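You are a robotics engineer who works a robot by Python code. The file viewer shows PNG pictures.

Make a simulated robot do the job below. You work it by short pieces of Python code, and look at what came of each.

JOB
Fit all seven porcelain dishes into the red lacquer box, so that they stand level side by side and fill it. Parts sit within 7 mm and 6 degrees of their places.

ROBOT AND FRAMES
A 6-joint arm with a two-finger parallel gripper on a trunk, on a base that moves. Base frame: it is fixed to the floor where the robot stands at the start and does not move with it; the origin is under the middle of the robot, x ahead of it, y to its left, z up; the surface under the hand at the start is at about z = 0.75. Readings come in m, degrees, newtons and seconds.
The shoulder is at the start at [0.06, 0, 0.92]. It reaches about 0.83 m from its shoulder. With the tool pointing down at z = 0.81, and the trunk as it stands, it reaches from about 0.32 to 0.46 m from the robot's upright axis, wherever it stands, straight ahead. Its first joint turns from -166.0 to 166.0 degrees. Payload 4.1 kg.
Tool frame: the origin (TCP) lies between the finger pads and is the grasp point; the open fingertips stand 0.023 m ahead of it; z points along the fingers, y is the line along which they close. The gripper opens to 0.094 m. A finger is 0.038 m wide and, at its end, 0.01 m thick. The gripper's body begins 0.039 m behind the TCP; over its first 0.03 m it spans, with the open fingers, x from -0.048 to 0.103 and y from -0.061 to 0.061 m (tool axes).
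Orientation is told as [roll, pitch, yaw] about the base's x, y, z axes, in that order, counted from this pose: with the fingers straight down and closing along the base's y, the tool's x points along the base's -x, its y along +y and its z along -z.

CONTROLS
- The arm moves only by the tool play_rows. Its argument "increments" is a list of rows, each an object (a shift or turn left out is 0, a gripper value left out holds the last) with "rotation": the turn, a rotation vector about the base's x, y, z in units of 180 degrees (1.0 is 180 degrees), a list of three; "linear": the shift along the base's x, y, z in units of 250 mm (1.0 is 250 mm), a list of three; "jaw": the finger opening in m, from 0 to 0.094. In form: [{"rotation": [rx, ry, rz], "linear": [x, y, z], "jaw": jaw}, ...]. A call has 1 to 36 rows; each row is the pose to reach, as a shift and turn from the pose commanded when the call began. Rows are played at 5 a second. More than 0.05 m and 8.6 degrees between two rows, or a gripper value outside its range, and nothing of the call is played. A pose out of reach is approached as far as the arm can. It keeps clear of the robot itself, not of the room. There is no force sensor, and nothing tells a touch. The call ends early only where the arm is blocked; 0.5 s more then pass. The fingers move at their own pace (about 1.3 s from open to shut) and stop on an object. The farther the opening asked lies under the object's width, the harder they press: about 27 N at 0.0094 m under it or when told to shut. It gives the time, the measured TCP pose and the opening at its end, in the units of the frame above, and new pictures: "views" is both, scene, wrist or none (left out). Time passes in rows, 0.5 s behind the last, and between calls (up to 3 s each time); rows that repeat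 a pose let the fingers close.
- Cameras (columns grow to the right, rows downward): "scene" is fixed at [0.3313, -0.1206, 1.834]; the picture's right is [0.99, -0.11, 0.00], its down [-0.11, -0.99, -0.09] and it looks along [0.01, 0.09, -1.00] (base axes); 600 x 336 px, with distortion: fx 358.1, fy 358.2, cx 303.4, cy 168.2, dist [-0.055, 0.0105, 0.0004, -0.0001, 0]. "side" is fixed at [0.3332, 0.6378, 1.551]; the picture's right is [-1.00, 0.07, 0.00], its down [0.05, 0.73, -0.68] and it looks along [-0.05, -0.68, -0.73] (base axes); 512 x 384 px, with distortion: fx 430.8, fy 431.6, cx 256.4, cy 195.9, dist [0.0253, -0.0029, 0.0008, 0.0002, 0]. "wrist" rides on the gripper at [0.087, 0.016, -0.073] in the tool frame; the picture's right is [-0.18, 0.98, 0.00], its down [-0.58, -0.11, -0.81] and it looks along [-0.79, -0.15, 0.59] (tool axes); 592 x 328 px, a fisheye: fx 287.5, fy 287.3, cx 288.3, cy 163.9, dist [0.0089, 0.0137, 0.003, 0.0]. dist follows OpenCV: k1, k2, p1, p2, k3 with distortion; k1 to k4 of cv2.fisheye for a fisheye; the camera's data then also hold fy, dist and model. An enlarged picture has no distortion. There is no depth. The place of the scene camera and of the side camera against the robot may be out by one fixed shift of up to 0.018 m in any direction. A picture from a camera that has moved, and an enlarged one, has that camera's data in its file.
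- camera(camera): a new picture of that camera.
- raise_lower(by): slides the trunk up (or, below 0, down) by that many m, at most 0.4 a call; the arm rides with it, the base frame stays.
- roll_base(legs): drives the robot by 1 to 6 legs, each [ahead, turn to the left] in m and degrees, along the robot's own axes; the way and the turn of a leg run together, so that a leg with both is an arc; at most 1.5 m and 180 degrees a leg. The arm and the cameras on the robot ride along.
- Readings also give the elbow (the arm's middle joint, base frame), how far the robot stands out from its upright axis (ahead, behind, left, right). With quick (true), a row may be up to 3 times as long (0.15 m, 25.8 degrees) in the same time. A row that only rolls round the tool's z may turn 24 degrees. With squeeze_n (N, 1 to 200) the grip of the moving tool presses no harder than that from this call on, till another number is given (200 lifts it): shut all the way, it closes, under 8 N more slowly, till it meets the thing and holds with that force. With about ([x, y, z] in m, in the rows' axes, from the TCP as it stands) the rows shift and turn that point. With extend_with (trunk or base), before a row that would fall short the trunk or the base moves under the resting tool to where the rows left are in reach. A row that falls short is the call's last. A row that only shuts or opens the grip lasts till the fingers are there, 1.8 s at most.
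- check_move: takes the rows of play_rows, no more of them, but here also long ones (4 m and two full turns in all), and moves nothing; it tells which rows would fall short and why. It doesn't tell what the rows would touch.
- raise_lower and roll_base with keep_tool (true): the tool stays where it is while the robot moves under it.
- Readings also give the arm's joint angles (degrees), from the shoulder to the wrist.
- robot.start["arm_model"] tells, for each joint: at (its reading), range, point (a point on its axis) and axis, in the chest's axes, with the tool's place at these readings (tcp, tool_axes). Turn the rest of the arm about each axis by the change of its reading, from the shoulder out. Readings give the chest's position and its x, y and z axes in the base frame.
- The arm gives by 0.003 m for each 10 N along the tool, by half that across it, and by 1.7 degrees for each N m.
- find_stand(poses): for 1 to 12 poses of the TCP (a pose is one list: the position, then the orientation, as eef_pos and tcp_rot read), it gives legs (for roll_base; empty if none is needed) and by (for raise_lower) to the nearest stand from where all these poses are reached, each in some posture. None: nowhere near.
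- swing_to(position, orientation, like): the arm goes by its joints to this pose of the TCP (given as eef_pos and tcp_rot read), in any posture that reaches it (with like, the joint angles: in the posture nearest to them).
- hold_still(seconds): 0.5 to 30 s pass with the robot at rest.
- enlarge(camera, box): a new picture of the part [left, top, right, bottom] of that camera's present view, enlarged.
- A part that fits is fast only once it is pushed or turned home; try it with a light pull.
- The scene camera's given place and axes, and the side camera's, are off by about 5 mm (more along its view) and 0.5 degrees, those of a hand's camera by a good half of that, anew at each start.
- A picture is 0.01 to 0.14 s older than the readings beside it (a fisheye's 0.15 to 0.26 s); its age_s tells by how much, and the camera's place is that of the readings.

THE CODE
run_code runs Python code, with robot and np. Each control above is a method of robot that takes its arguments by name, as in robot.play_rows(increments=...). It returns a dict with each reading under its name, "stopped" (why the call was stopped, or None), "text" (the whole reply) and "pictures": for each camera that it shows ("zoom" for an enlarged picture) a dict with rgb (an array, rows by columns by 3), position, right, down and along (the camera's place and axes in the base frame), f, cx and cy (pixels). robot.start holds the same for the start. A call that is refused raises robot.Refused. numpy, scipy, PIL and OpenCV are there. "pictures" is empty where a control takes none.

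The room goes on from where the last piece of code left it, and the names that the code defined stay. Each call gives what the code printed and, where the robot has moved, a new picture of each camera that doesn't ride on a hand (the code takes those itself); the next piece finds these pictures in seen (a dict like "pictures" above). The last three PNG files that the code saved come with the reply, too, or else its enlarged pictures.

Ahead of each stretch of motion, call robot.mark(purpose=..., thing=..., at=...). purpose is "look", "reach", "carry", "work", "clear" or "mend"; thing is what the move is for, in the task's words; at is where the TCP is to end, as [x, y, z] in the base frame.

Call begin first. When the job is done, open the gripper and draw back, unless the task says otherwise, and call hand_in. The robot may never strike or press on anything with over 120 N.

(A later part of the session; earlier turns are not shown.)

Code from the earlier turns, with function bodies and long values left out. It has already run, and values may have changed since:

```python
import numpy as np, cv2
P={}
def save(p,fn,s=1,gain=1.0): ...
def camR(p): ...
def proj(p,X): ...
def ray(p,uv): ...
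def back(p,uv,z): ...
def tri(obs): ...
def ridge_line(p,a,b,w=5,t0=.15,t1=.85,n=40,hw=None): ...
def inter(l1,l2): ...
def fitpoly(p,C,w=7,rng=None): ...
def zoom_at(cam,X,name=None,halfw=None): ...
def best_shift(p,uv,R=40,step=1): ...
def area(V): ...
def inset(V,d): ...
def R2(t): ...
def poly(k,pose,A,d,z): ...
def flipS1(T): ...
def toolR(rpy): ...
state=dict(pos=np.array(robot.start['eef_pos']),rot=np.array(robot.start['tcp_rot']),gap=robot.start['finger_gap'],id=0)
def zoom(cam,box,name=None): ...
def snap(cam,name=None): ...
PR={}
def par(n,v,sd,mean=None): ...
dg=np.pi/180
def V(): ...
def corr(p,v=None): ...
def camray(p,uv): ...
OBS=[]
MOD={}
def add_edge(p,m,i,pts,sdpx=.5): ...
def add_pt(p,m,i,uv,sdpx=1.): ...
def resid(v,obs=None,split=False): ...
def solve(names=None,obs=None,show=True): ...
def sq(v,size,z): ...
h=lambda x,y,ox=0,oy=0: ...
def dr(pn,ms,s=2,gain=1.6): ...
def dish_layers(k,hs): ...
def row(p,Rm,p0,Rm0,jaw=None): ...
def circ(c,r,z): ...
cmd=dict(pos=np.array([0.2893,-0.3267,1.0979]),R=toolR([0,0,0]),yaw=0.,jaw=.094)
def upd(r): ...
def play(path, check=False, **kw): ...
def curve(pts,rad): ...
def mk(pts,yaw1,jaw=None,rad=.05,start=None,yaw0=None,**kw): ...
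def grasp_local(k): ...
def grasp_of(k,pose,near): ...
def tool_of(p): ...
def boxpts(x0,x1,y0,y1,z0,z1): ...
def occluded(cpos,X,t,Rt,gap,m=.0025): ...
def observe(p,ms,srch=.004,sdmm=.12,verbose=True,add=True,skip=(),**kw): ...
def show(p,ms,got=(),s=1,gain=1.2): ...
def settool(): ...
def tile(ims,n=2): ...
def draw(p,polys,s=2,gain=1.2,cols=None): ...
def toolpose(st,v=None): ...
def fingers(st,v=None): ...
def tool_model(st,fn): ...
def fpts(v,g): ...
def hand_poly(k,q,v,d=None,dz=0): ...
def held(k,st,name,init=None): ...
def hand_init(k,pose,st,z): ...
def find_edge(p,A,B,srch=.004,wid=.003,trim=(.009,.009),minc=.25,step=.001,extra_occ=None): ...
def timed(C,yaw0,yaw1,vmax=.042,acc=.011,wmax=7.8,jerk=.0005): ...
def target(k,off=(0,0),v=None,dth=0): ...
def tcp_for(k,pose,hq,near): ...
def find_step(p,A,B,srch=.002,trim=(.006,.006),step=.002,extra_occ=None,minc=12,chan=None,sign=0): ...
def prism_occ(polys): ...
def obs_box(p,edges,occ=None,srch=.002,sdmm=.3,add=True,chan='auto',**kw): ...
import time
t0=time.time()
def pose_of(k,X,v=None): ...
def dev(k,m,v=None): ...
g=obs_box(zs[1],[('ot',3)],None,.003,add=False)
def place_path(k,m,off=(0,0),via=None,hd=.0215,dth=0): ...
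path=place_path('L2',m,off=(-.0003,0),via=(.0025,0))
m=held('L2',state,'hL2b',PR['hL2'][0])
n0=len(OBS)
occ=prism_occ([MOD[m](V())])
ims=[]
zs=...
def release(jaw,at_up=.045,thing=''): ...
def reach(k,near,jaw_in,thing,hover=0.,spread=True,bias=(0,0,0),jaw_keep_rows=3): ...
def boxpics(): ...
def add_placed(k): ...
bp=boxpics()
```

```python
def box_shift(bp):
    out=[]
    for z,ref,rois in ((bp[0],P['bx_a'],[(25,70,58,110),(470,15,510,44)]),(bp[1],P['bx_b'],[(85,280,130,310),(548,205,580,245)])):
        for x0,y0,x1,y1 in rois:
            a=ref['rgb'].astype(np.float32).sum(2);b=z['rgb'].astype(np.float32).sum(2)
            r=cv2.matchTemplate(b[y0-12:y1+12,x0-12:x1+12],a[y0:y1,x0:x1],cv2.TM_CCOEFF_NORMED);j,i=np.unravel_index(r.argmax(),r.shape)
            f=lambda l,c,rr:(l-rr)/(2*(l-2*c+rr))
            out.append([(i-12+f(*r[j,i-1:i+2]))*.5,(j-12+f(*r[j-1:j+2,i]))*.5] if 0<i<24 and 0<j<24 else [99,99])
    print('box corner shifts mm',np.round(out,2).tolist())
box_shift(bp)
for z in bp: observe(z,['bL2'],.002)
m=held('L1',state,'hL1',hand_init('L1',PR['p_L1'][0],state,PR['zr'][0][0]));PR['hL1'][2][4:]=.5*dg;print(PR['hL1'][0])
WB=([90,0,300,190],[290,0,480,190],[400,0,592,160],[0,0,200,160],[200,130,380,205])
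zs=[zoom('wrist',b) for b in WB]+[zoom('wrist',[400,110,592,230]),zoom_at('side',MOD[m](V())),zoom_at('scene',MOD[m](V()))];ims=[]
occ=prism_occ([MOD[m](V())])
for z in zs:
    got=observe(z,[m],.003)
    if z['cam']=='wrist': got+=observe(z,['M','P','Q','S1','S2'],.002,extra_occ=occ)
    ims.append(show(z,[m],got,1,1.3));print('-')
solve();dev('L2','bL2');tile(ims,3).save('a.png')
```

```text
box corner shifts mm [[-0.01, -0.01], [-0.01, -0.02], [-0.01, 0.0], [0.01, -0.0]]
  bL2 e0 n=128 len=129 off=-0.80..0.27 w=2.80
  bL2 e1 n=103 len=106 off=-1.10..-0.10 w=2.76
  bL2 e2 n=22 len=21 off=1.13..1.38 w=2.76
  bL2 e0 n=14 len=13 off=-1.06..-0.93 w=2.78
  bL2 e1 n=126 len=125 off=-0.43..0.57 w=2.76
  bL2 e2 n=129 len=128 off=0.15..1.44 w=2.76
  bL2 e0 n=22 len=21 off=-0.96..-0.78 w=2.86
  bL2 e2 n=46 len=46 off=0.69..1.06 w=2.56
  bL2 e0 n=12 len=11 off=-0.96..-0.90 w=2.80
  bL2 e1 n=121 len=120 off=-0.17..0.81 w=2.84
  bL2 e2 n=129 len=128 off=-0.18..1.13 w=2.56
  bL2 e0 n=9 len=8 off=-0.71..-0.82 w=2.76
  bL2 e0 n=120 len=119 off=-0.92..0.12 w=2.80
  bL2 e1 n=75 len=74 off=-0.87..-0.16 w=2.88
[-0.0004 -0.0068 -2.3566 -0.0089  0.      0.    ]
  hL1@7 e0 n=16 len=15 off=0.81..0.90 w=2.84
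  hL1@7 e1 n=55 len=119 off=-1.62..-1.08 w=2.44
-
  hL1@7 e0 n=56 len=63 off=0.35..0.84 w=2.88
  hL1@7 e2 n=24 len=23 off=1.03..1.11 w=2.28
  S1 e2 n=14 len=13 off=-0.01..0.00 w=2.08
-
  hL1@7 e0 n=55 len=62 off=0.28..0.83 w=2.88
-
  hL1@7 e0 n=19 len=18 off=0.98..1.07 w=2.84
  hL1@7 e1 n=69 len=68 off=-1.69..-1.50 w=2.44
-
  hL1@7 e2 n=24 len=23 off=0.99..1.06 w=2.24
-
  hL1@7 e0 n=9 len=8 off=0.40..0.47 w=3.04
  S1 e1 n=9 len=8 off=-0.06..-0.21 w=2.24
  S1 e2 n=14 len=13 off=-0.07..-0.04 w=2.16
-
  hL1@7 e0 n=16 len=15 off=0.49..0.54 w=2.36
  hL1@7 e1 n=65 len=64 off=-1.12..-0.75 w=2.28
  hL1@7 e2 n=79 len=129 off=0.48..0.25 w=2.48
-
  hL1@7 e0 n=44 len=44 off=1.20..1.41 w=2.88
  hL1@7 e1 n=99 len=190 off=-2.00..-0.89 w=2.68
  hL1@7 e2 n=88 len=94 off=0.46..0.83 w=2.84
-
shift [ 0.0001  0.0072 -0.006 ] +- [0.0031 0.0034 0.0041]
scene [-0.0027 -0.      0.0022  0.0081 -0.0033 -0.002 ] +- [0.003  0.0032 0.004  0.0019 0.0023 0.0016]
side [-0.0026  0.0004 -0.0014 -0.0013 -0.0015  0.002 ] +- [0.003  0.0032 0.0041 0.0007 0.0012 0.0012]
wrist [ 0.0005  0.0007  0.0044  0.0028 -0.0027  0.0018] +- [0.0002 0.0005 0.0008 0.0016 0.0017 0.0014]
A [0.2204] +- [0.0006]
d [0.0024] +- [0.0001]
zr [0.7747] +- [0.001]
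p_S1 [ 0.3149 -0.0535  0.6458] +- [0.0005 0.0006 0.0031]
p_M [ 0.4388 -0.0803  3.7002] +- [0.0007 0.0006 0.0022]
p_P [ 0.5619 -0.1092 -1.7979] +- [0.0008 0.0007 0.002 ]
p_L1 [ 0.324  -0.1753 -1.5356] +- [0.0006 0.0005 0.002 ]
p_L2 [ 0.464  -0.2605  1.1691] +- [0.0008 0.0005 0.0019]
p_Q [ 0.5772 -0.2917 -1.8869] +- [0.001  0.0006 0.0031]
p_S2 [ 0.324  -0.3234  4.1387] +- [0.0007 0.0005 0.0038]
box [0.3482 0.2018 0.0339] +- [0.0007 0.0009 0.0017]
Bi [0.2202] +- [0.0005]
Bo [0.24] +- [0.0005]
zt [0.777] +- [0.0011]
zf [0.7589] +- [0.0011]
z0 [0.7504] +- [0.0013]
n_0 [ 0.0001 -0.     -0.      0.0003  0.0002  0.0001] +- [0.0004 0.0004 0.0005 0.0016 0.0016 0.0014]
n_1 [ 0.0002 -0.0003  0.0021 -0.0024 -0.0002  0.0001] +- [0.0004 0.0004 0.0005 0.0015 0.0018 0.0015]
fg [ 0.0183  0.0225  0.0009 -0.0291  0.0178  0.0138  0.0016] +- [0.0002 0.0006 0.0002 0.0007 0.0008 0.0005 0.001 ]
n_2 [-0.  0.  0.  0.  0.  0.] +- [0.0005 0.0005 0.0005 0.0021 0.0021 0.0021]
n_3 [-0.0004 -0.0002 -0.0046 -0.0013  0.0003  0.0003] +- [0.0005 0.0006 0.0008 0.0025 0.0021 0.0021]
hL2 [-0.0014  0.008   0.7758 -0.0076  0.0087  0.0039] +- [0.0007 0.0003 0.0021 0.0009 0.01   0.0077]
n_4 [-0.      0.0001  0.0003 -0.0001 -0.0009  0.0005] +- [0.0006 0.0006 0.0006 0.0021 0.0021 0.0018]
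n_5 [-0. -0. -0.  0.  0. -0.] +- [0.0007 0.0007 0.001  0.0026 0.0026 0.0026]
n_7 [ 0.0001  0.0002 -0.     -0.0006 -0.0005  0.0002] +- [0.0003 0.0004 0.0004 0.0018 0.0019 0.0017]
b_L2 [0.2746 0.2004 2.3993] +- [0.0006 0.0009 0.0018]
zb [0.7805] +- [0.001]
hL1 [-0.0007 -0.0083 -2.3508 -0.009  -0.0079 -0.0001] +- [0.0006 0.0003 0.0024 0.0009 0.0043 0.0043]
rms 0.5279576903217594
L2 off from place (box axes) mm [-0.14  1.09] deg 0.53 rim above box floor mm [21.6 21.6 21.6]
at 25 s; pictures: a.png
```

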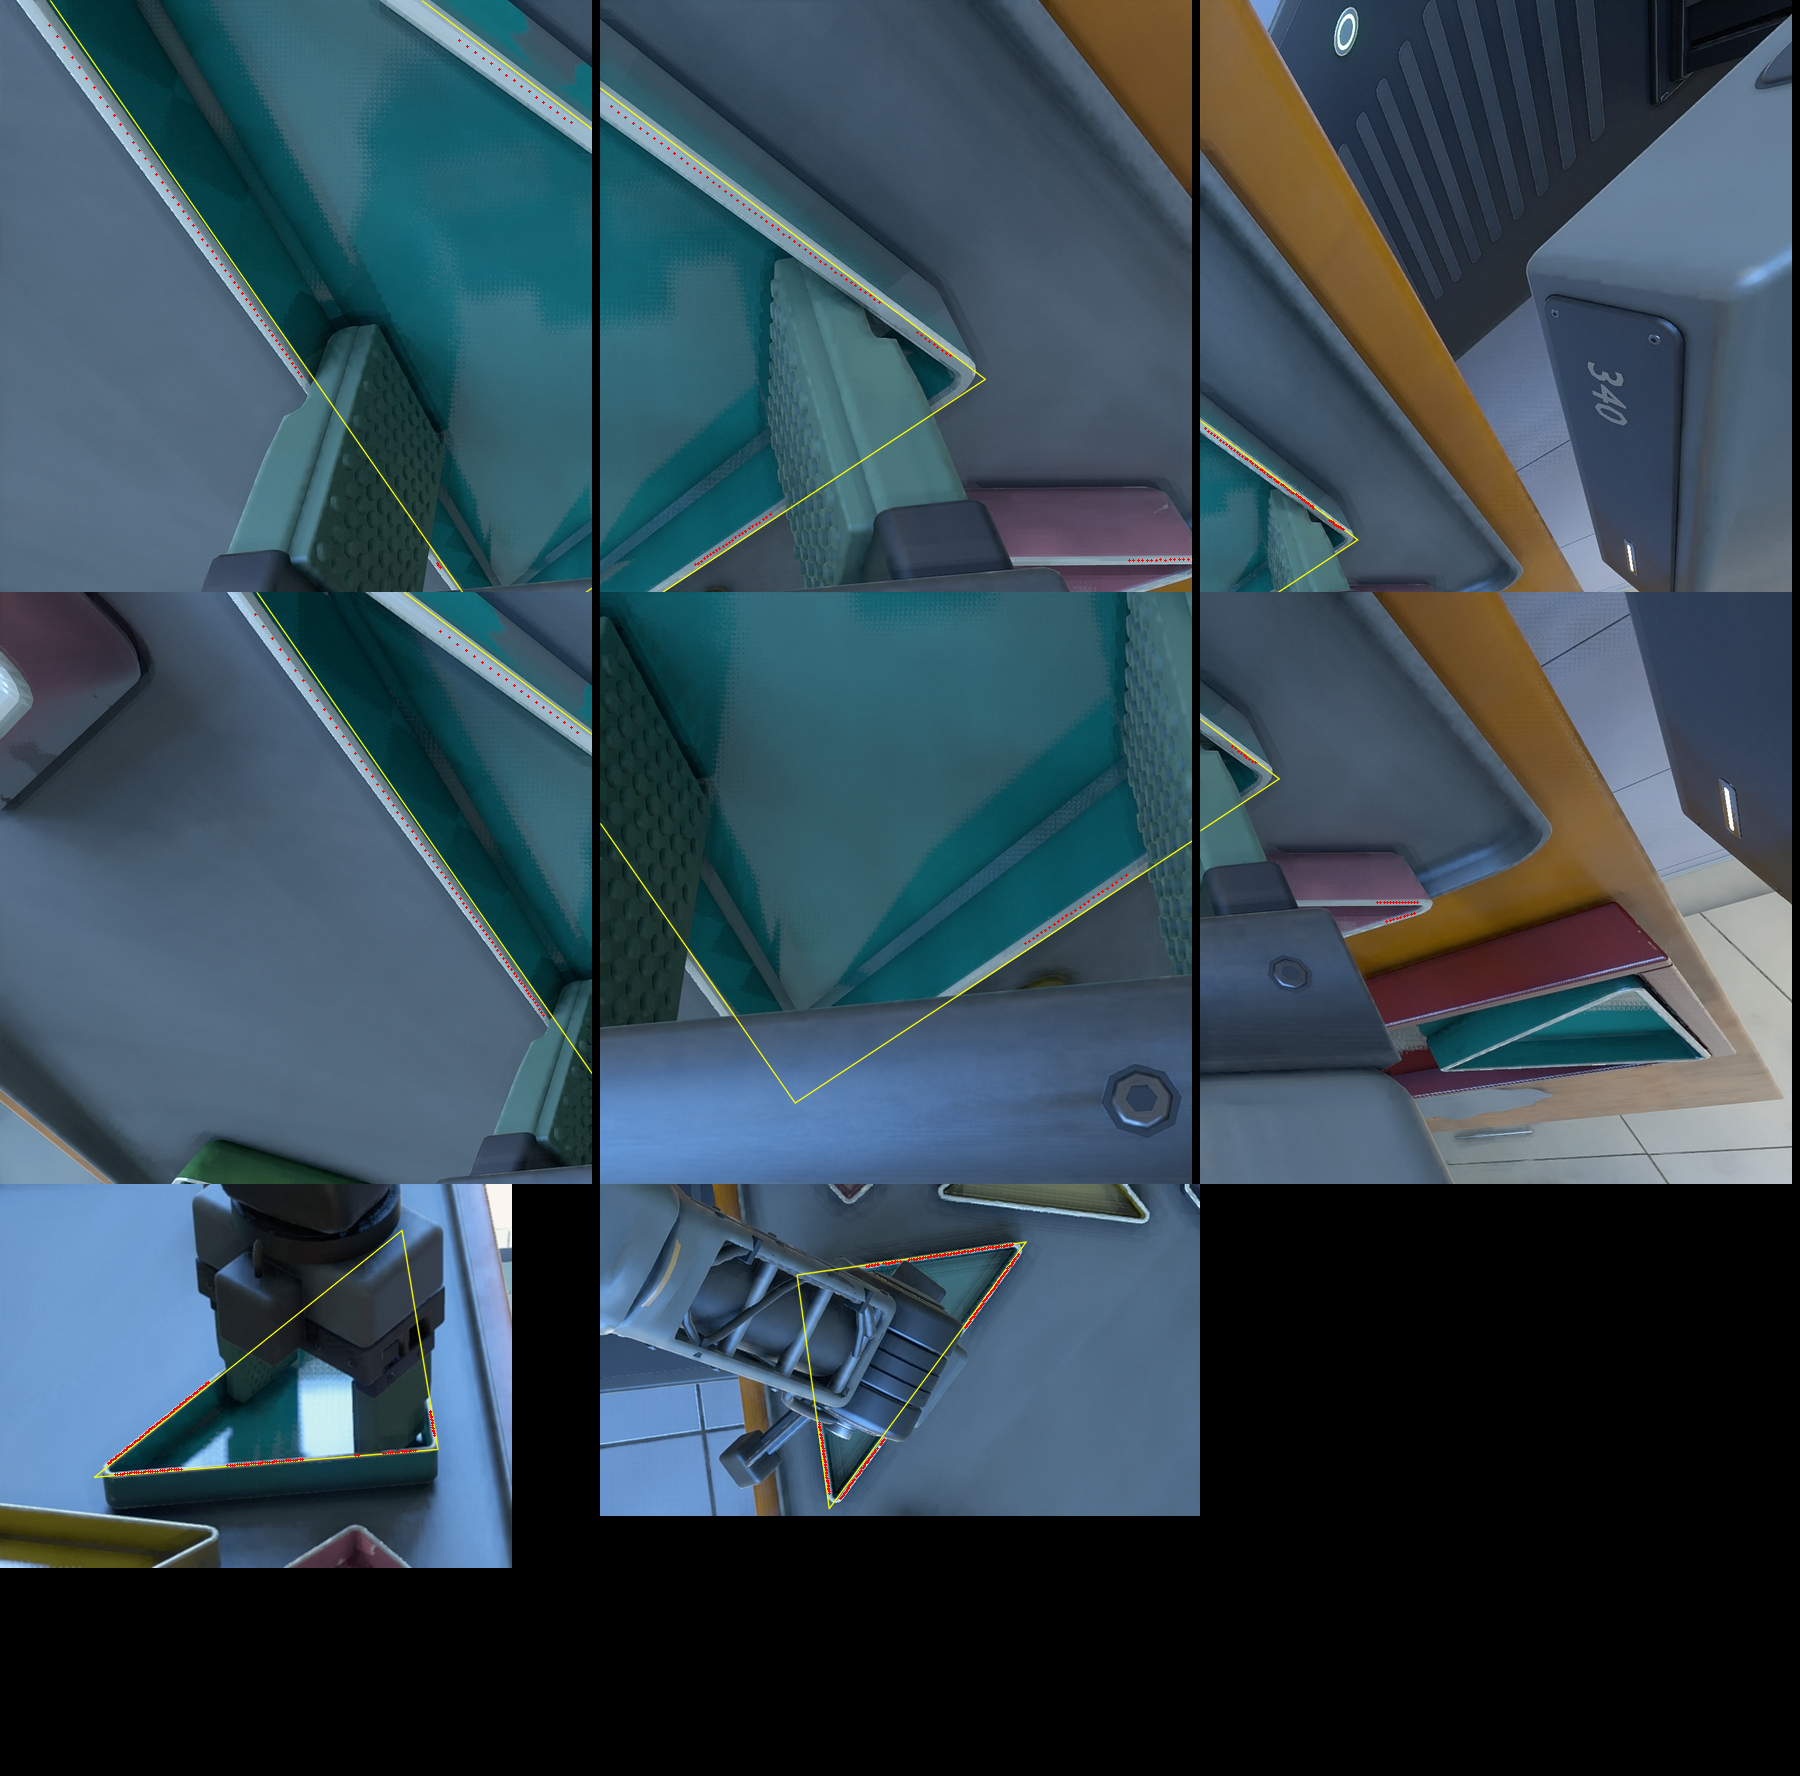

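```python
placed=['L2']
def carry(k,hname,off,near,thing,ztr=.862,via=None):
    v=V();hq=v[hname];xy,yw=tcp_for(k,target(k,off),hq,near);zh=v['zb'][0]+.001+.0095+.0215-hq[3];c0=cmd['pos']
    pts=[np.r_[c0[:2],ztr]]+([np.r_[via,ztr]] if via is not None else [])+[np.r_[xy,ztr],np.r_[xy,zh]]
    path=mk(pts,yw,None,rad=[(.045,.10)]+([.15] if via is not None else [])+[(.10,.035)])
    txt=play(path,check=True);print(xy,yw,zh,len(path),txt);assert 'every row' in txt
    robot.mark(purpose='carry',thing=thing,at=[float(xy[0]),float(xy[1]),float(v['zb'][0]-hq[3])]);play(path)
def gaps(polys,v=None):
    # outer outlines with rounded corners; gap between neighbouring edges at both ends of their overlap
    v=v or V();out={};E=[]
    for k,X in polys.items():
        O=inset(X[:,:2],-.0015)
        for i in range(len(O)): E.append((k,O[i],O[(i+1)%len(O)]))
    Bq=MOD['it'](v)[:,:2]
    for i in range(4): E.append(('wall',Bq[(i+1)%4],Bq[i]))
    for i,(k,a,b) in enumerate(E):
        L=np.linalg.norm(b-a);e=(b-a)/L;n=np.array([e[1],-e[0]])
        for k2,c,d in E[i+1:]:
            if k2==k: continue
            e2=(d-c)/np.linalg.norm(d-c)
            if e@e2>-.98 or abs(((c+d)/2-a)@n)>.015: continue
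            t0=max(0,(d-a)@e)+.007;t1=min(L,(c-a)@e)-.007
            if t1-t0<.01: continue
            g=[((d+(c-d)*(t-(d-a)@e)/((c-d)@e))-a)@n for t in (t0,t1)];out[k+'|'+k2+('%d'%i if k+'|'+k2 in out else '')]=np.round(np.array(g)*1e3,1).tolist()
    return out
def look_held(k,hname,extra=(),fixed=True,names=None,newpar=None,keep=True):
    global n0,zs
    w=settool();nn='n_%d'%state['id'];PR[nn][2][:]=[.0007,.0007,.001,.15*dg,.15*dg,.15*dg]
    if newpar: par(newpar,PR[hname][0],[.002,.002,1*dg,.003,.4*dg,.4*dg]);hname=newpar
    m=held(k,state,hname);n0=len(OBS);Xh=MOD[m](V());occ=prism_occ([Xh]);occ_all=prism_occ([Xh]+[MOD['b'+j](V()) for j in placed]);ims=[]
    zs=[zoom('wrist',b) for b in list(WB)+list(extra)]
    if fixed: zs+=[zoom_at('side',Xh),zoom_at('scene',Xh)]
    for z in zs:
        got=observe(z,[m],.0025,verbose=False)
        if z['cam']=='wrist':
            got+=observe(z,['b'+j for j in placed],.0018,extra_occ=occ,verbose=False)
            got+=obs_box(z,[('if',i) for i in range(4) if facing(z,i)],occ_all,.0015)
        ims.append(show(z,[m],got,1,1.4))
    solve([hname,nn],OBS[n0:]+[o for o in OBS[:n0] if o['m'].startswith(hname+'@')])
    print([(o['m'],o['i'],o['p']['cam'][:2],np.round(r,1).tolist()) for o,r in zip(OBS[n0:],resid(V(),OBS[n0:],True))])
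    dev(k,m);print(gaps({**{j:MOD['b'+j](V()) for j in placed},k:MOD[m](V())}))
    tile([cv2.resize(i,None,fx=.75,fy=.75,interpolation=cv2.INTER_AREA) for i in ims],4).save('a.png');return m
def facing(z,i):
    X=MOD['it'](V());e=X[(i+1)%4]-X[i];n=np.array([-e[1],e[0],0])/np.linalg.norm(e);return (corr(z)['position']-X[i])@n>.02
carry('L1','hL1',(.002,.002),2,'second large triangular dish')
m=look_held('L1','hL1',extra=[[400,110,592,230]])
```

```text
[0.3531 0.1388] 1.6308451944061346 0.8214794765621695 15 every row is in reach
t 28.0 stopped None pos [0.3543 0.1373 0.8224] rot [-0.1  0.1  1.5] gap 0.0635 | err mm [ 1.2 -1.5  0.9] yaw cmd 1.63 chest [-0.0006  0.0009  0.9201] q [-25.1, 6.7, 0.0, 131.4, 0.0, 42.0, 23.5]
tool from cam: err mm [1.5  0.34 0.45] rot err deg [-0.05  0.05 -0.05]
  if e1 n=11 len=34 off=1.04..0.99
  if e2 n=41 len=138 off=0.59..0.10
  if e2 n=38 len=92 off=0.16..0.18
hL1 [-0.0006 -0.0085 -2.3503 -0.009  -0.0058 -0.    ] +- [0.0001 0.0001 0.001  0.0001 0.0025 0.0016]
n_8 [ 0.0005 -0.0013  0.0005  0.0042  0.0007 -0.0025] +- [0.0001 0.0001 0.0002 0.0013 0.0016 0.001 ]
rms 1.0282416982515448
[('hL1@8', 0, 'wr', [-1.9]), ('hL1@8', 1, 'wr', [0.7, 1.3]), ('hL1@8', 0, 'wr', [-1.7, -2.1]), ('hL1@8', 2, 'wr', [-0.0, 0.6]), ('bL2', 0, 'wr', [-0.9, -0.4]), ('bL2', 2, 'wr', [0.0, -0.2]), ('if', 1, 'wr', [0.7, 1.0]), ('hL1@8', 0, 'wr', [-1.6, -2.3]), ('bL2', 0, 'wr', [-0.6, 0.8]), ('bL2', 2, 'wr', [-0.1, -0.2]), ('if', 2, 'wr', [-0.9, -0.1]), ('hL1@8', 0, 'wr', [-2.0]), ('hL1@8', 1, 'wr', [1.3, 2.2]), ('hL1@8', 2, 'wr', [0.3, 0.9]), ('bL2', 0, 'wr', [-1.0]), ('bL2', 2, 'wr', [-0.3]), ('if', 2, 'wr', [-0.2, 0.0]), ('hL1@8', 0, 'si', [2.2, 0.0]), ('hL1@8', 2, 'si', [-0.5, 0.6]), ('hL1@8', 0, 'sc', [-0.5, -0.2]), ('hL1@8', 1, 'sc', [1.5, 0.4]), ('hL1@8', 2, 'sc',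 [-0.7, -0.8])]
L1 off from place (box axes) mm [4.03 0.88] deg -0.17 rim above box floor mm [54.4 54.8 54.5]
{'L2|wall': [-0.2, 1.6], 'L2|L1': [3.8, 5.5], 'L1|wall': [2.0, 1.4]}
at 28 s; pictures: scene, side, a.png
```

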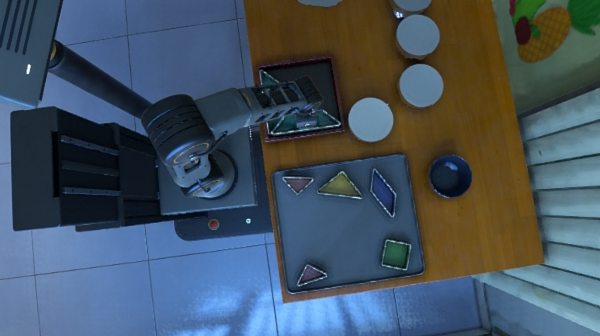

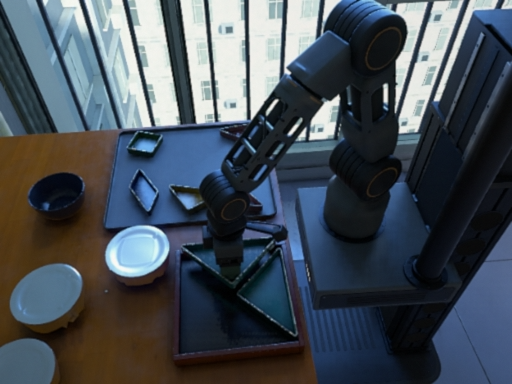

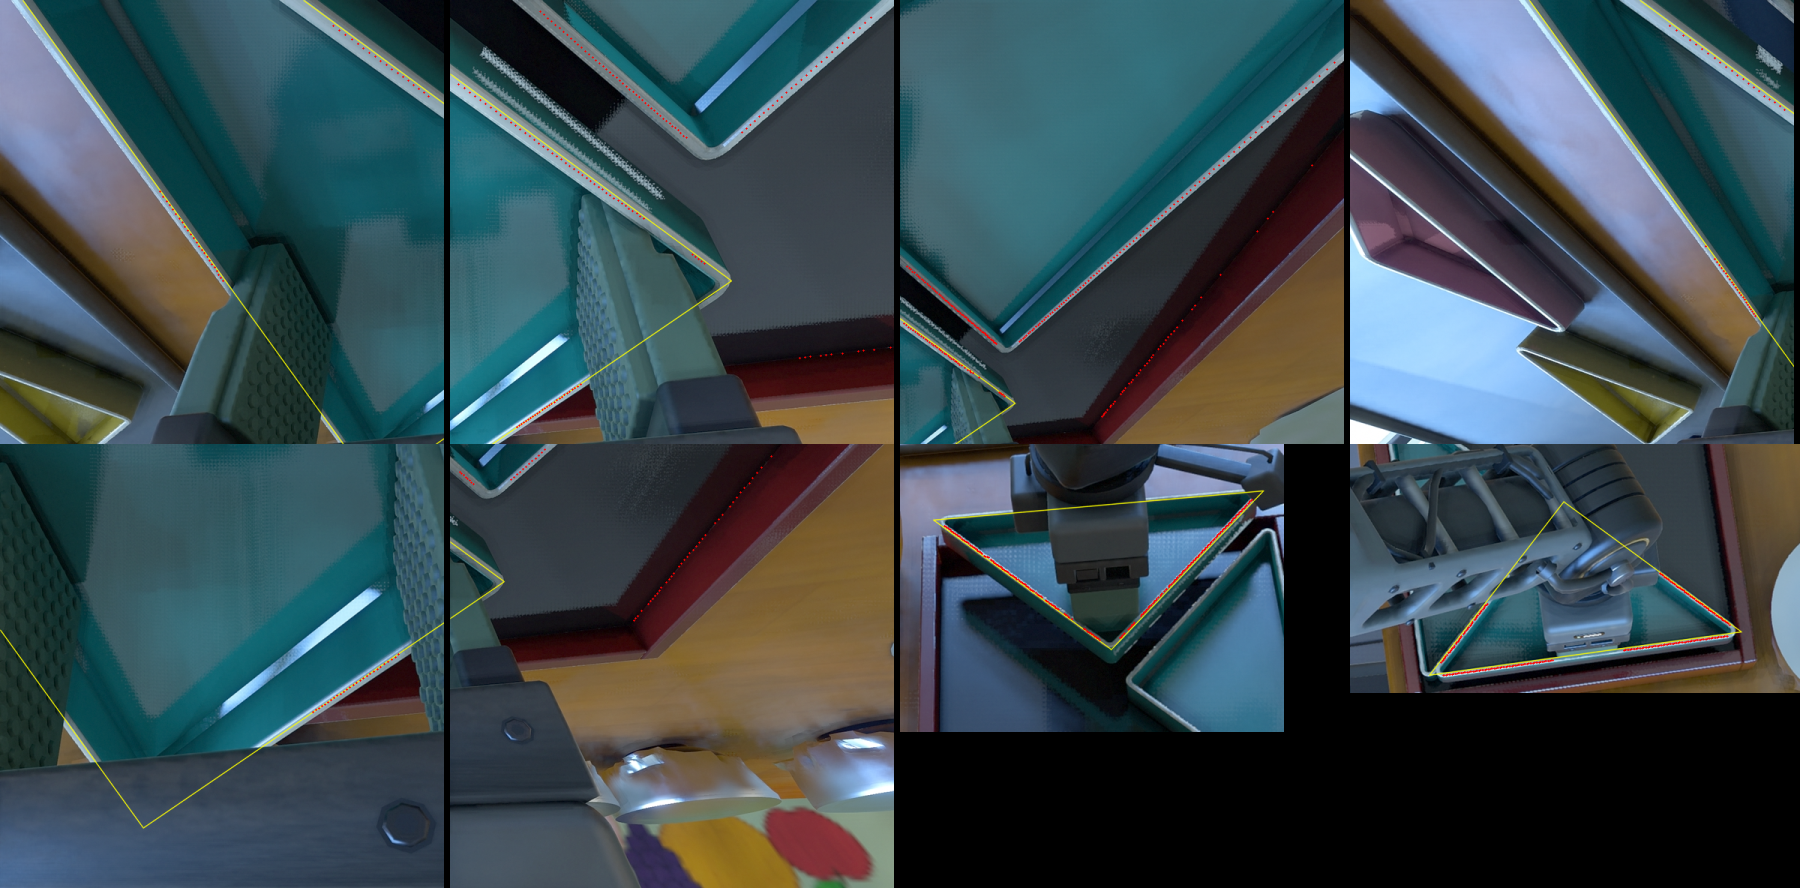

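```python
def refit(k,hname,new):
    par(new,PR[hname][0],[.002,.002,1*dg,.003,.4*dg,.4*dg]);m2=held(k,state,new)
    for o in OBS[n0:]:
        if o['m'].startswith(hname+'@'): o['m']=m2
    solve([new,'n_%d'%state['id']],OBS[n0:]);dev(k,m2);print(gaps({**{j:MOD['b'+j](V()) for j in placed},k:MOD[m2](V())}));return m2
m=refit('L1','hL1','hL1b')
def at(k,off,dth=0): v=V();return poly(k,target(k,off,dth=dth),v['A'][0],v['d'][0],v['zb'][0])
def gaps_at(k,off,dth=0): return {n:g for n,g in gaps({**{j:MOD['b'+j](V()) for j in placed},k:at(k,off,dth)}).items() if k in n}
print(gaps_at('L1',(-.0005,-.0003),.1),gaps_at('L1',(.003,.002),.1))
path=place_path('L1',m,off=(-.0005,-.0003),via=(.003,.002),dth=.1,hd=.0218)
robot.mark(purpose='carry',thing='second large triangular dish',at=[float(x) for x in path[-1][0]])
play(path)
m=look_held('L1','hL1b',extra=[[400,110,592,230]],newpar='hL1c')
```

```text
hL1b [-0.0006 -0.0088 -2.3509 -0.0089 -0.0011 -0.001 ] +- [0.0002 0.0001 0.0018 0.0001 0.0045 0.0027]
n_8 [ 0.0006 -0.001   0.0004  0.0028 -0.0006 -0.0024] +- [0.0001 0.0001 0.0002 0.0013 0.0016 0.0012]
rms 0.7140669237480035
L1 off from place (box axes) mm [4.12 0.81] deg -0.20 rim above box floor mm [54.6 54.4 54.6]
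{'L2|wall': [-0.2, 1.6], 'L2|L1': [3.9, 5.6], 'L1|wall': [2.0, 1.3]}
{'L2|L1': [1.9, 2.9], 'L1|wall': [0.4, 0.7]} {'L2|L1': [2.8, 3.8], 'L1|wall': [2.7, 3.0]}
L1 off from place (box axes) mm [4.12 0.81] deg -0.20 rim above box floor mm [54.6 54.4 54.6]
shift mm [-4.63 -1.26] dz -32.7 dyaw 0.30 top 0.010736314276021397
t 29.6 stopped None pos [0.3492 0.1379 0.7898] rot [0.1 0.  2.2] gap 0.0635 | err mm [0.8 0.4 1.1] yaw cmd 1.94 chest [-0.0007  0.0008  0.9203] q [-25.3, 10.9, 0.0, 133.5, 0.1, 35.5, 23.1]
tool from cam: err mm [ 0.05 -0.55  2.19] rot err deg [ 0.14 -0.11  0.1 ]
  if e2 n=25 len=98 off=-1.23..-1.31
  if e2 n=26 len=96 off=-1.38..-1.57
hL1c [-0.0003 -0.0084 -2.3491 -0.009  -0.0017  0.005 ] +- [0.0001 0.0001 0.0015 0.0001 0.0036 0.0024]
n_9 [ 0.0018  0.0002 -0.0011 -0.0025 -0.0003 -0.0012] +- [0.0002 0.0001 0.0002 0.0014 0.0019 0.0011]
rms 0.4755970164999932
[('hL1c@9', 0, 'wr', [-0.3]), ('hL1c@9', 1, 'wr', [-0.6, 0.3]), ('bL2', 2, 'wr', [-0.1]), ('hL1c@9', 0, 'wr', [-0.3, -0.2]), ('hL1c@9', 2, 'wr', [-0.3, -0.3]), ('bL2', 0, 'wr', [0.1]), ('bL2', 2, 'wr', [-0.5, -0.3]), ('hL1c@9', 0, 'wr', [-0.6, -0.8]), ('bL2', 0, 'wr', [-0.3, 0.3]), ('bL2', 2, 'wr', [-0.3, -0.5]), ('if', 2, 'wr', [-0.1, 0.1]), ('hL1c@9', 0, 'wr', [0.1]), ('hL1c@9', 1, 'wr', [-0.2, 1.0]), ('bL2', 2, 'wr', [0.3]), ('hL1c@9', 2, 'wr', [-0.1, -0.0]), ('bL2', 0, 'wr', [-0.1, 0.2]), ('bL2', 2, 'wr', [-0.3, -0.8]), ('if', 2, 'wr', [0.4, 0.7]), ('hL1c@9', 0, 'si', [0.7, 0.1]), ('hL1c@9', 1, 'si', [-1.1, -0.3]), ('hL1c@9', 2, 'si', [-1.2, -0.0]), ('hL1c@9', 0, 'sc', [0.0, 0.2]), ('hL1c@9', 1, 'sc', [-0.3, -1.0]), ('hL1c@9', 2, 'sc', [0.3, 0.2])]
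L1 off from place (box axes) mm [-0.38  0.43] deg 0.43 rim above box floor mm [21.8 22.3 21.7]
{'L2|wall': [-0.2, 1.6], 'L2|L1': [2.0, 2.2], 'L1|wall': [0.5, 2.0]}
at 30 s; pictures: scene, side, a.png
```

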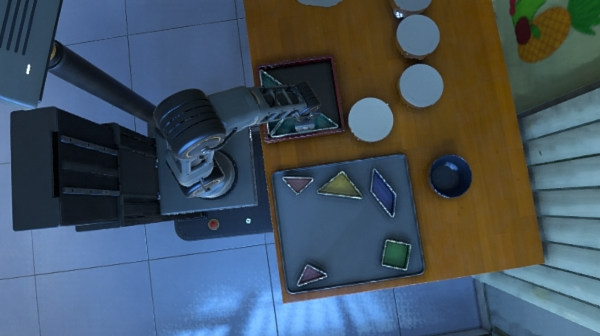

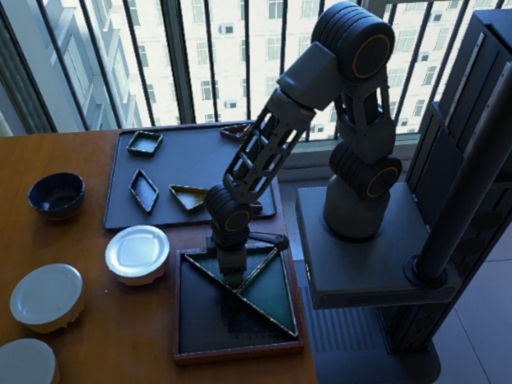

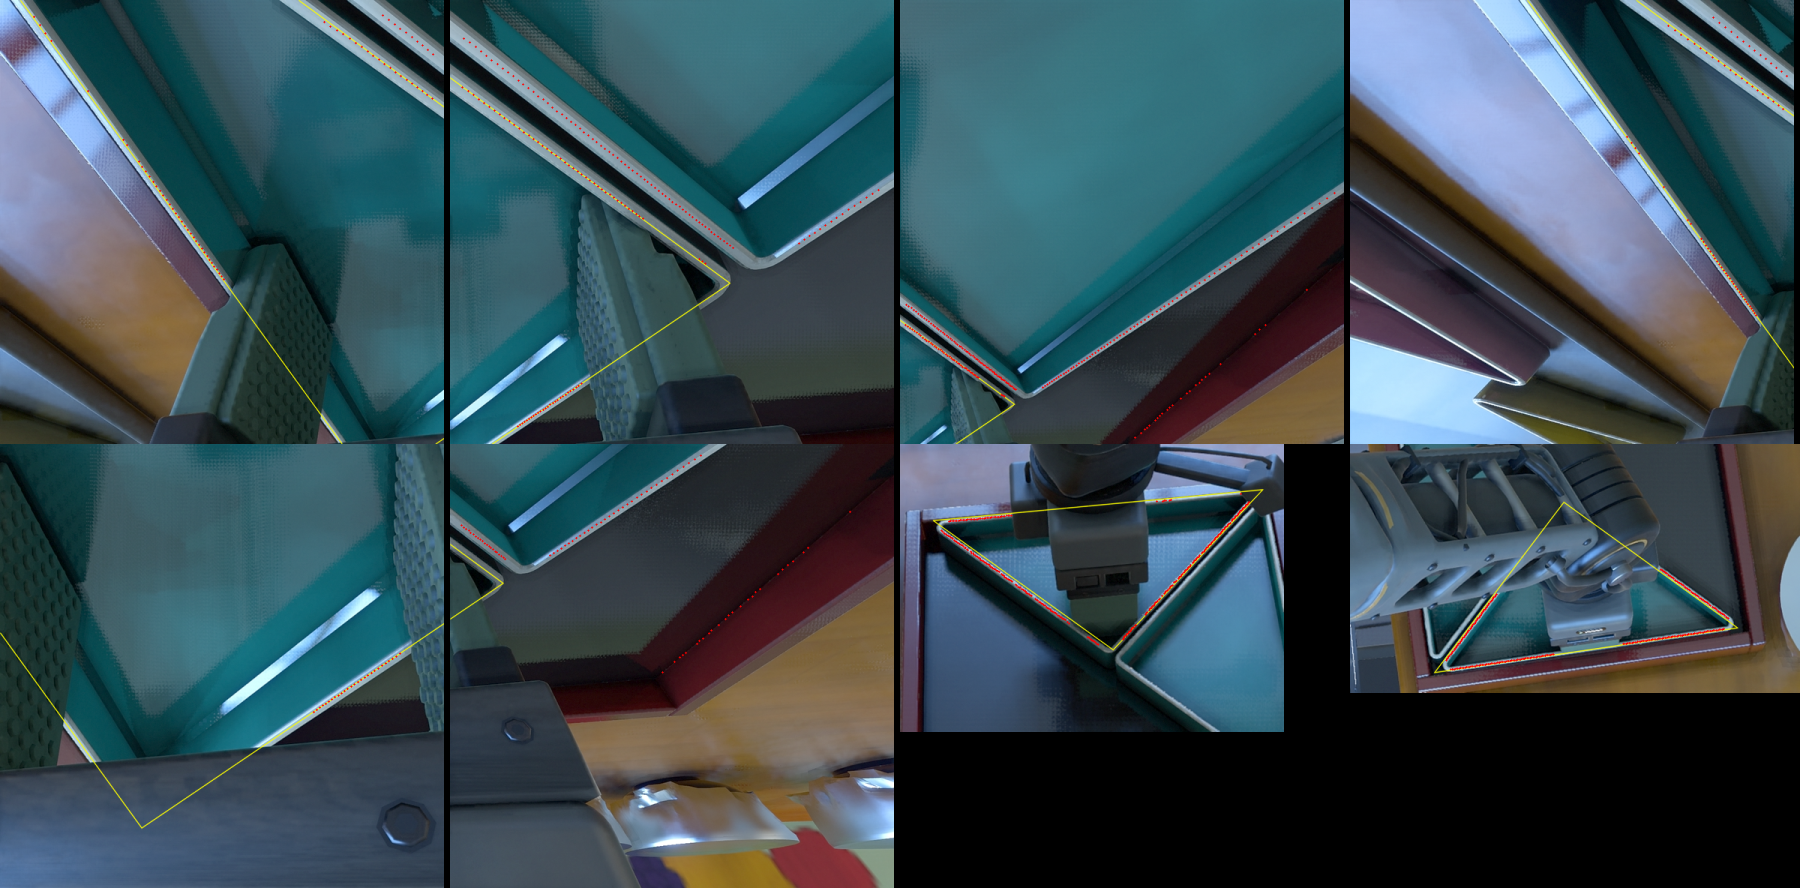

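```python
def drop_obs(prefixes):
    OBS[:]=[o for o in OBS if not any(o['m'].startswith(p+'@') for p in prefixes)]
    for p in prefixes: PR.pop(p,None)
def next_dish(rel_jaw,rel_thing,k,near,thing,clear=.009,bias=(-.001,.0005,0),hover=0.,spread=True,press=.0075):
    xy,yw,jw=grasp_of(k,PR['p_'+k][0],near);g=np.r_[xy,PR['zr'][0][0]+.010]+np.array(bias);c0=cmd['pos'].copy();zt_=.862;jin=max(0,round(jw-clear,4))
    path=mk([np.r_[c0[:2],zt_],np.r_[g[:2],zt_],g+[0,0,hover]],yw,jin,rad=[(.04,.10),(.10,.04-hover*.4)])
    path=[(p,y,rel_jaw if i<3 else j) for i,(p,y,j) in enumerate(path)]
    if spread: path+=[(path[-1][0],yw,round(jw+press,4))]
    txt=play(path,check=True);print(k,g,yw,jw,len(path),txt);assert 'every row' in txt
    robot.mark(purpose='clear',thing=rel_thing,at=[float(x) for x in c0]);play([(c0,cmd['yaw'],rel_jaw)])
    robot.mark(purpose='reach',thing=thing,at=[float(x) for x in g]);play(path)
def after_pick(kp,k,hname):
    global bp,n0,zs
    settool();add_placed(kp);PR['b_'+kp][0]=last_pose.copy();bp=boxpics();box_shift(bp)
    OBS[:]=[o for o in OBS if not (o['m'] in ['b'+j for j in placed] and o['p']['cam']!='wrist')]
    placed.append(kp);n0=len(OBS);ims=[]
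    for z in bp:
        got=observe(z,['b'+j for j in placed],.0018,verbose=False);ims.append(show(z,[],got,1,1.5))
    solve(['b_'+j for j in placed],OBS[n0:])
    for j in placed: dev(j,'b'+j)
    print(gaps({j:MOD['b'+j](V()) for j in placed}))
    out=[ims[0],ims[1]];m=None
    if k:
        m=held(k,state,hname,hand_init(k,PR['p_'+k][0],state,PR['zr'][0][0]));PR[hname][2][4:]=.4*dg;print('expected in hand',PR[hname][0]);n1=len(OBS)
        zs=[zoom('wrist',b) for b in ([130,0,330,190],[270,0,460,190],[200,100,380,205])]+[zoom_at('side',MOD[m](V())),zoom_at('scene',MOD[m](V()))]
        for z in zs:
            got=observe(z,[m],.003,verbose=False);out.append(show(z,[m],got,1,1.3))
        solve([hname,'n_%d'%state['id']],OBS[n1:]);print([(o['i'],o['p']['cam'][:2],np.round(r,1).tolist()) for o,r in zip(OBS[n1:],resid(V(),OBS[n1:],True))])
    tile([cv2.resize(i,None,fx=.75,fy=.75,interpolation=cv2.INTER_AREA) for i in out[2:]+out[:2]],4).save('a.png');return m
last_pose=pose_of('L1',MOD[m](V()))
next_dish(.052,'second large triangular dish','M',-13,'medium triangular dish')
m=after_pick('L1','M','hM')
```

```text
M [ 0.4384 -0.0772  0.7847] -12.994155435167954 0.029496740999943805 15 every row is in reach
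t 30.8 stopped None pos [0.3505 0.137  0.7881] rot [0.1 0.  2.2] gap 0.0535 | err mm [ 2.1 -0.5 -0.6] yaw cmd 1.94 chest [-0.0006  0.0009  0.9201] q [-25.3, 11.0, 0.0, 133.6, 0.2, 35.3, 23.0]
t 38.7 stopped None pos [ 0.4383 -0.0769  0.7831] rot [ -0.1  -0.2 -13.1] gap 0.0315 | err mm [-0.1  0.3 -1.6] yaw cmd -12.99 chest [-0.0006  0.0008  0.9201] q [11.6, 20.9, 0.0, 119.9, 0.1, 39.1, 1.4]
tool from cam: err mm [ 0.91 -0.15 -1.68] rot err deg [ 0.05 -0.14 -0.07]
box corner shifts mm [[-0.03, -0.0], [-0.01, -0.02], [-0.02, -0.01], [0.01, -0.01]]
b_L2 [0.2746 0.2005 2.3995] +- [0.     0.0001 0.0009]
b_L1 [ 0.3506  0.1288 -2.3163] +- [0.0001 0.0001 0.0012]
rms 0.6187406806557113
L2 off from place (box axes) mm [-0.17  1.16] deg 0.54 rim above box floor mm [21.6 21.6 21.6]
L1 off from place (box axes) mm [-0.04  0.45] deg 0.35 rim above box floor mm [21.6 21.6 21.6]
{'L2|wall': [-0.3, 1.6], 'L2|L1': [2.1, 2.6], 'L1|wall': [0.7, 1.9]}
expected in hand [ 0.0002 -0.003   3.9281 -0.0083  0.      0.    ]
hM [ 0.0003 -0.0034  3.9289 -0.0085 -0.0042  0.0017] +- [0.0002 0.0001 0.0033 0.0002 0.0063 0.0047]
n_11 [-0.0001  0.0004 -0.0002 -0.0002  0.0002 -0.    ] +- [0.0003 0.0002 0.0004 0.0021 0.002  0.002 ]
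rms 0.3123423445885347
[(0, 'wr', [-0.0, -0.3]), (1, 'wr', [-0.6, 0.7]), (2, 'wr', [-0.1]), (0, 'wr', [-0.1, -0.1]), (2, 'wr', [-0.1]), (0, 'wr', [0.1, 0.2]), (2, 'wr', [0.1]), (0, 'si', [0.6, -0.3]), (1, 'si', [0.1, 0.0]), (1, 'sc', [-0.4, 0.2])]
at 39 s; pictures: scene, side, a.png
```

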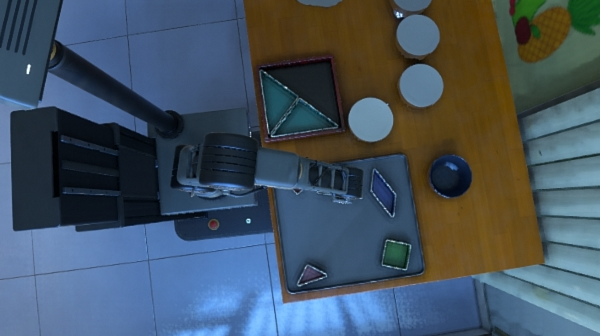

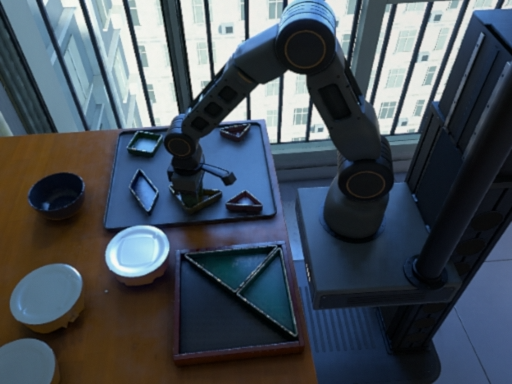

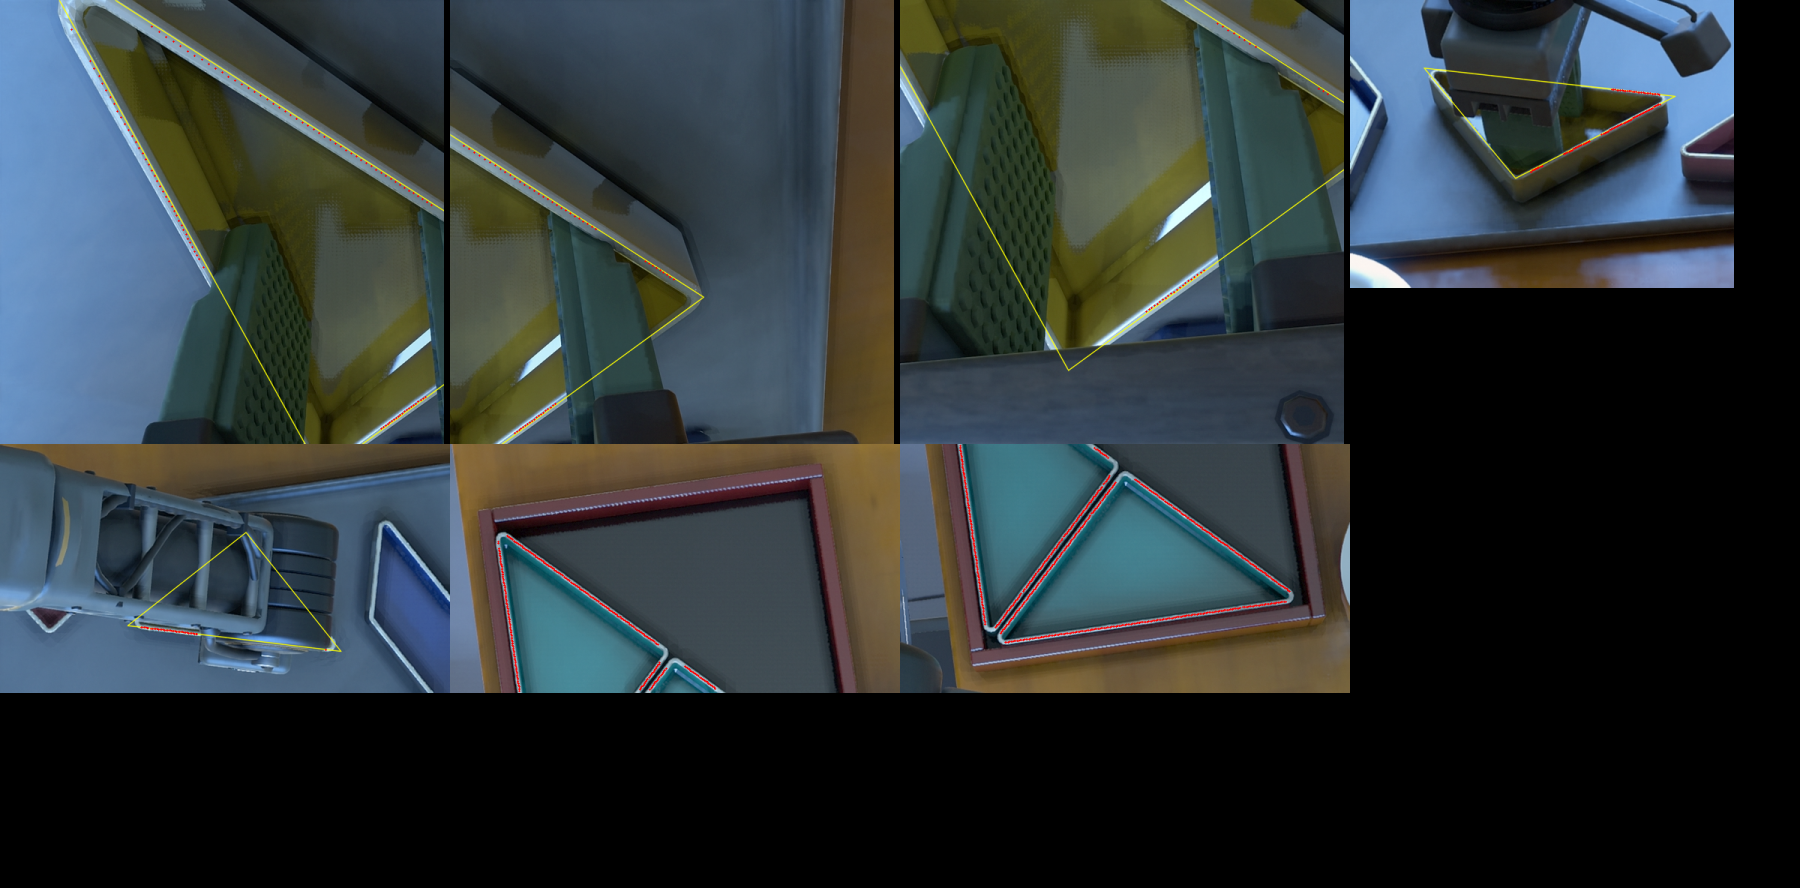

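```python
WB=([130,0,330,190],[270,0,460,190],[400,0,592,160],[0,0,200,160],[200,100,380,205],[400,110,592,230],[40,110,240,230])
carry('M','hM',(-.0035,-.003),-43,'medium triangular dish',ztr=.868)
m=look_held('M','hM',newpar='hMb')
```

```text
[0.4178 0.2773] -43.164579255829494 0.8209808327772918 16 every row is in reach
t 42.2 stopped None pos [0.4184 0.2781 0.8203] rot [  0.   -0.1 -43.4] gap 0.0315 | err mm [ 0.6  0.8 -0.7] yaw cmd -43.16 chest [-0.0006  0.0009  0.9201] q [-37.8, 26.2, 0.0, 103.4, 0.0, 50.4, 81.2]
tool from cam: err mm [ 0.79  0.72 -0.35] rot err deg [-0.03 -0.1  -0.37]
hMb [ 0.0003 -0.0033  3.9247 -0.0082 -0.009   0.0017] +- [0.0001 0.0002 0.0026 0.0002 0.0063 0.0052]
n_12 [ 0.001  -0.0001 -0.0007  0.0012  0.0026  0.0065] +- [0.0001 0.0002 0.0002 0.0011 0.0013 0.0009]
rms 1.2400229157245277
[('hMb@12', 0, 'wr', [-0.4, -0.6]), ('hMb@12', 1, 'wr', [-1.2, 0.6]), ('hMb@12', 2, 'wr', [0.0]), ('bL1', 2, 'wr', [1.2, 0.9]), ('hMb@12', 0, 'wr', [0.0, -0.4]), ('hMb@12', 2, 'wr', [-0.2, 0.4]), ('hMb@12', 0, 'wr', [0.4, -0.3]), ('hMb@12', 0, 'wr', [-0.7]), ('hMb@12', 1, 'wr', [-0.5, 0.6]), ('bL2', 0, 'wr', [-0.1, -0.2]), ('bL2', 1, 'wr', [-0.6, -0.3]), ('bL2', 2, 'wr', [-0.3, -0.7]), ('bL1', 0, 'wr', [0.2, 0.3]), ('bL1', 1, 'wr', [3.1, 2.9]), ('bL1', 2, 'wr', [0.2, 0.1]), ('hMb@12', 0, 'wr', [0.2, -0.2]), ('hMb@12', 2, 'wr', [0.2]), ('hMb@12', 1, 'wr', [1.1]), ('bL2', 0, 'wr', [0.3, 0.1]), ('bL2', 2, 'wr', [-1.3, -1.4]), ('bL1', 0, 'wr', [0.8, 0.7]), ('bL1', 1, 'wr', [4.1, 3.9]), ('bL1', 2, 'wr', [1.3, 0.9]), ('hMb@12', 0, 'si', [2.1, 2.3]), ('hMb@12', 1, 'si', [-0.1, -0.6]), ('hMb@12', 1, 'sc', [0.5, 0.7]), ('hMb@12', 2, 'sc', [0.2, 0.0])]
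M off from place (box axes) mm [-1.57 -2.41] deg -0.23 rim above box floor mm [52.4 53.3 52.9]
{'L2|wall': [-0.3, 1.6], 'L2|L1': [2.1, 2.6], 'L1|wall': [0.7, 1.9], 'M|wall': [3.4, 3.0], 'M|wall8': [2.7, 2.3]}
at 42 s; pictures: scene, side, a.png
```

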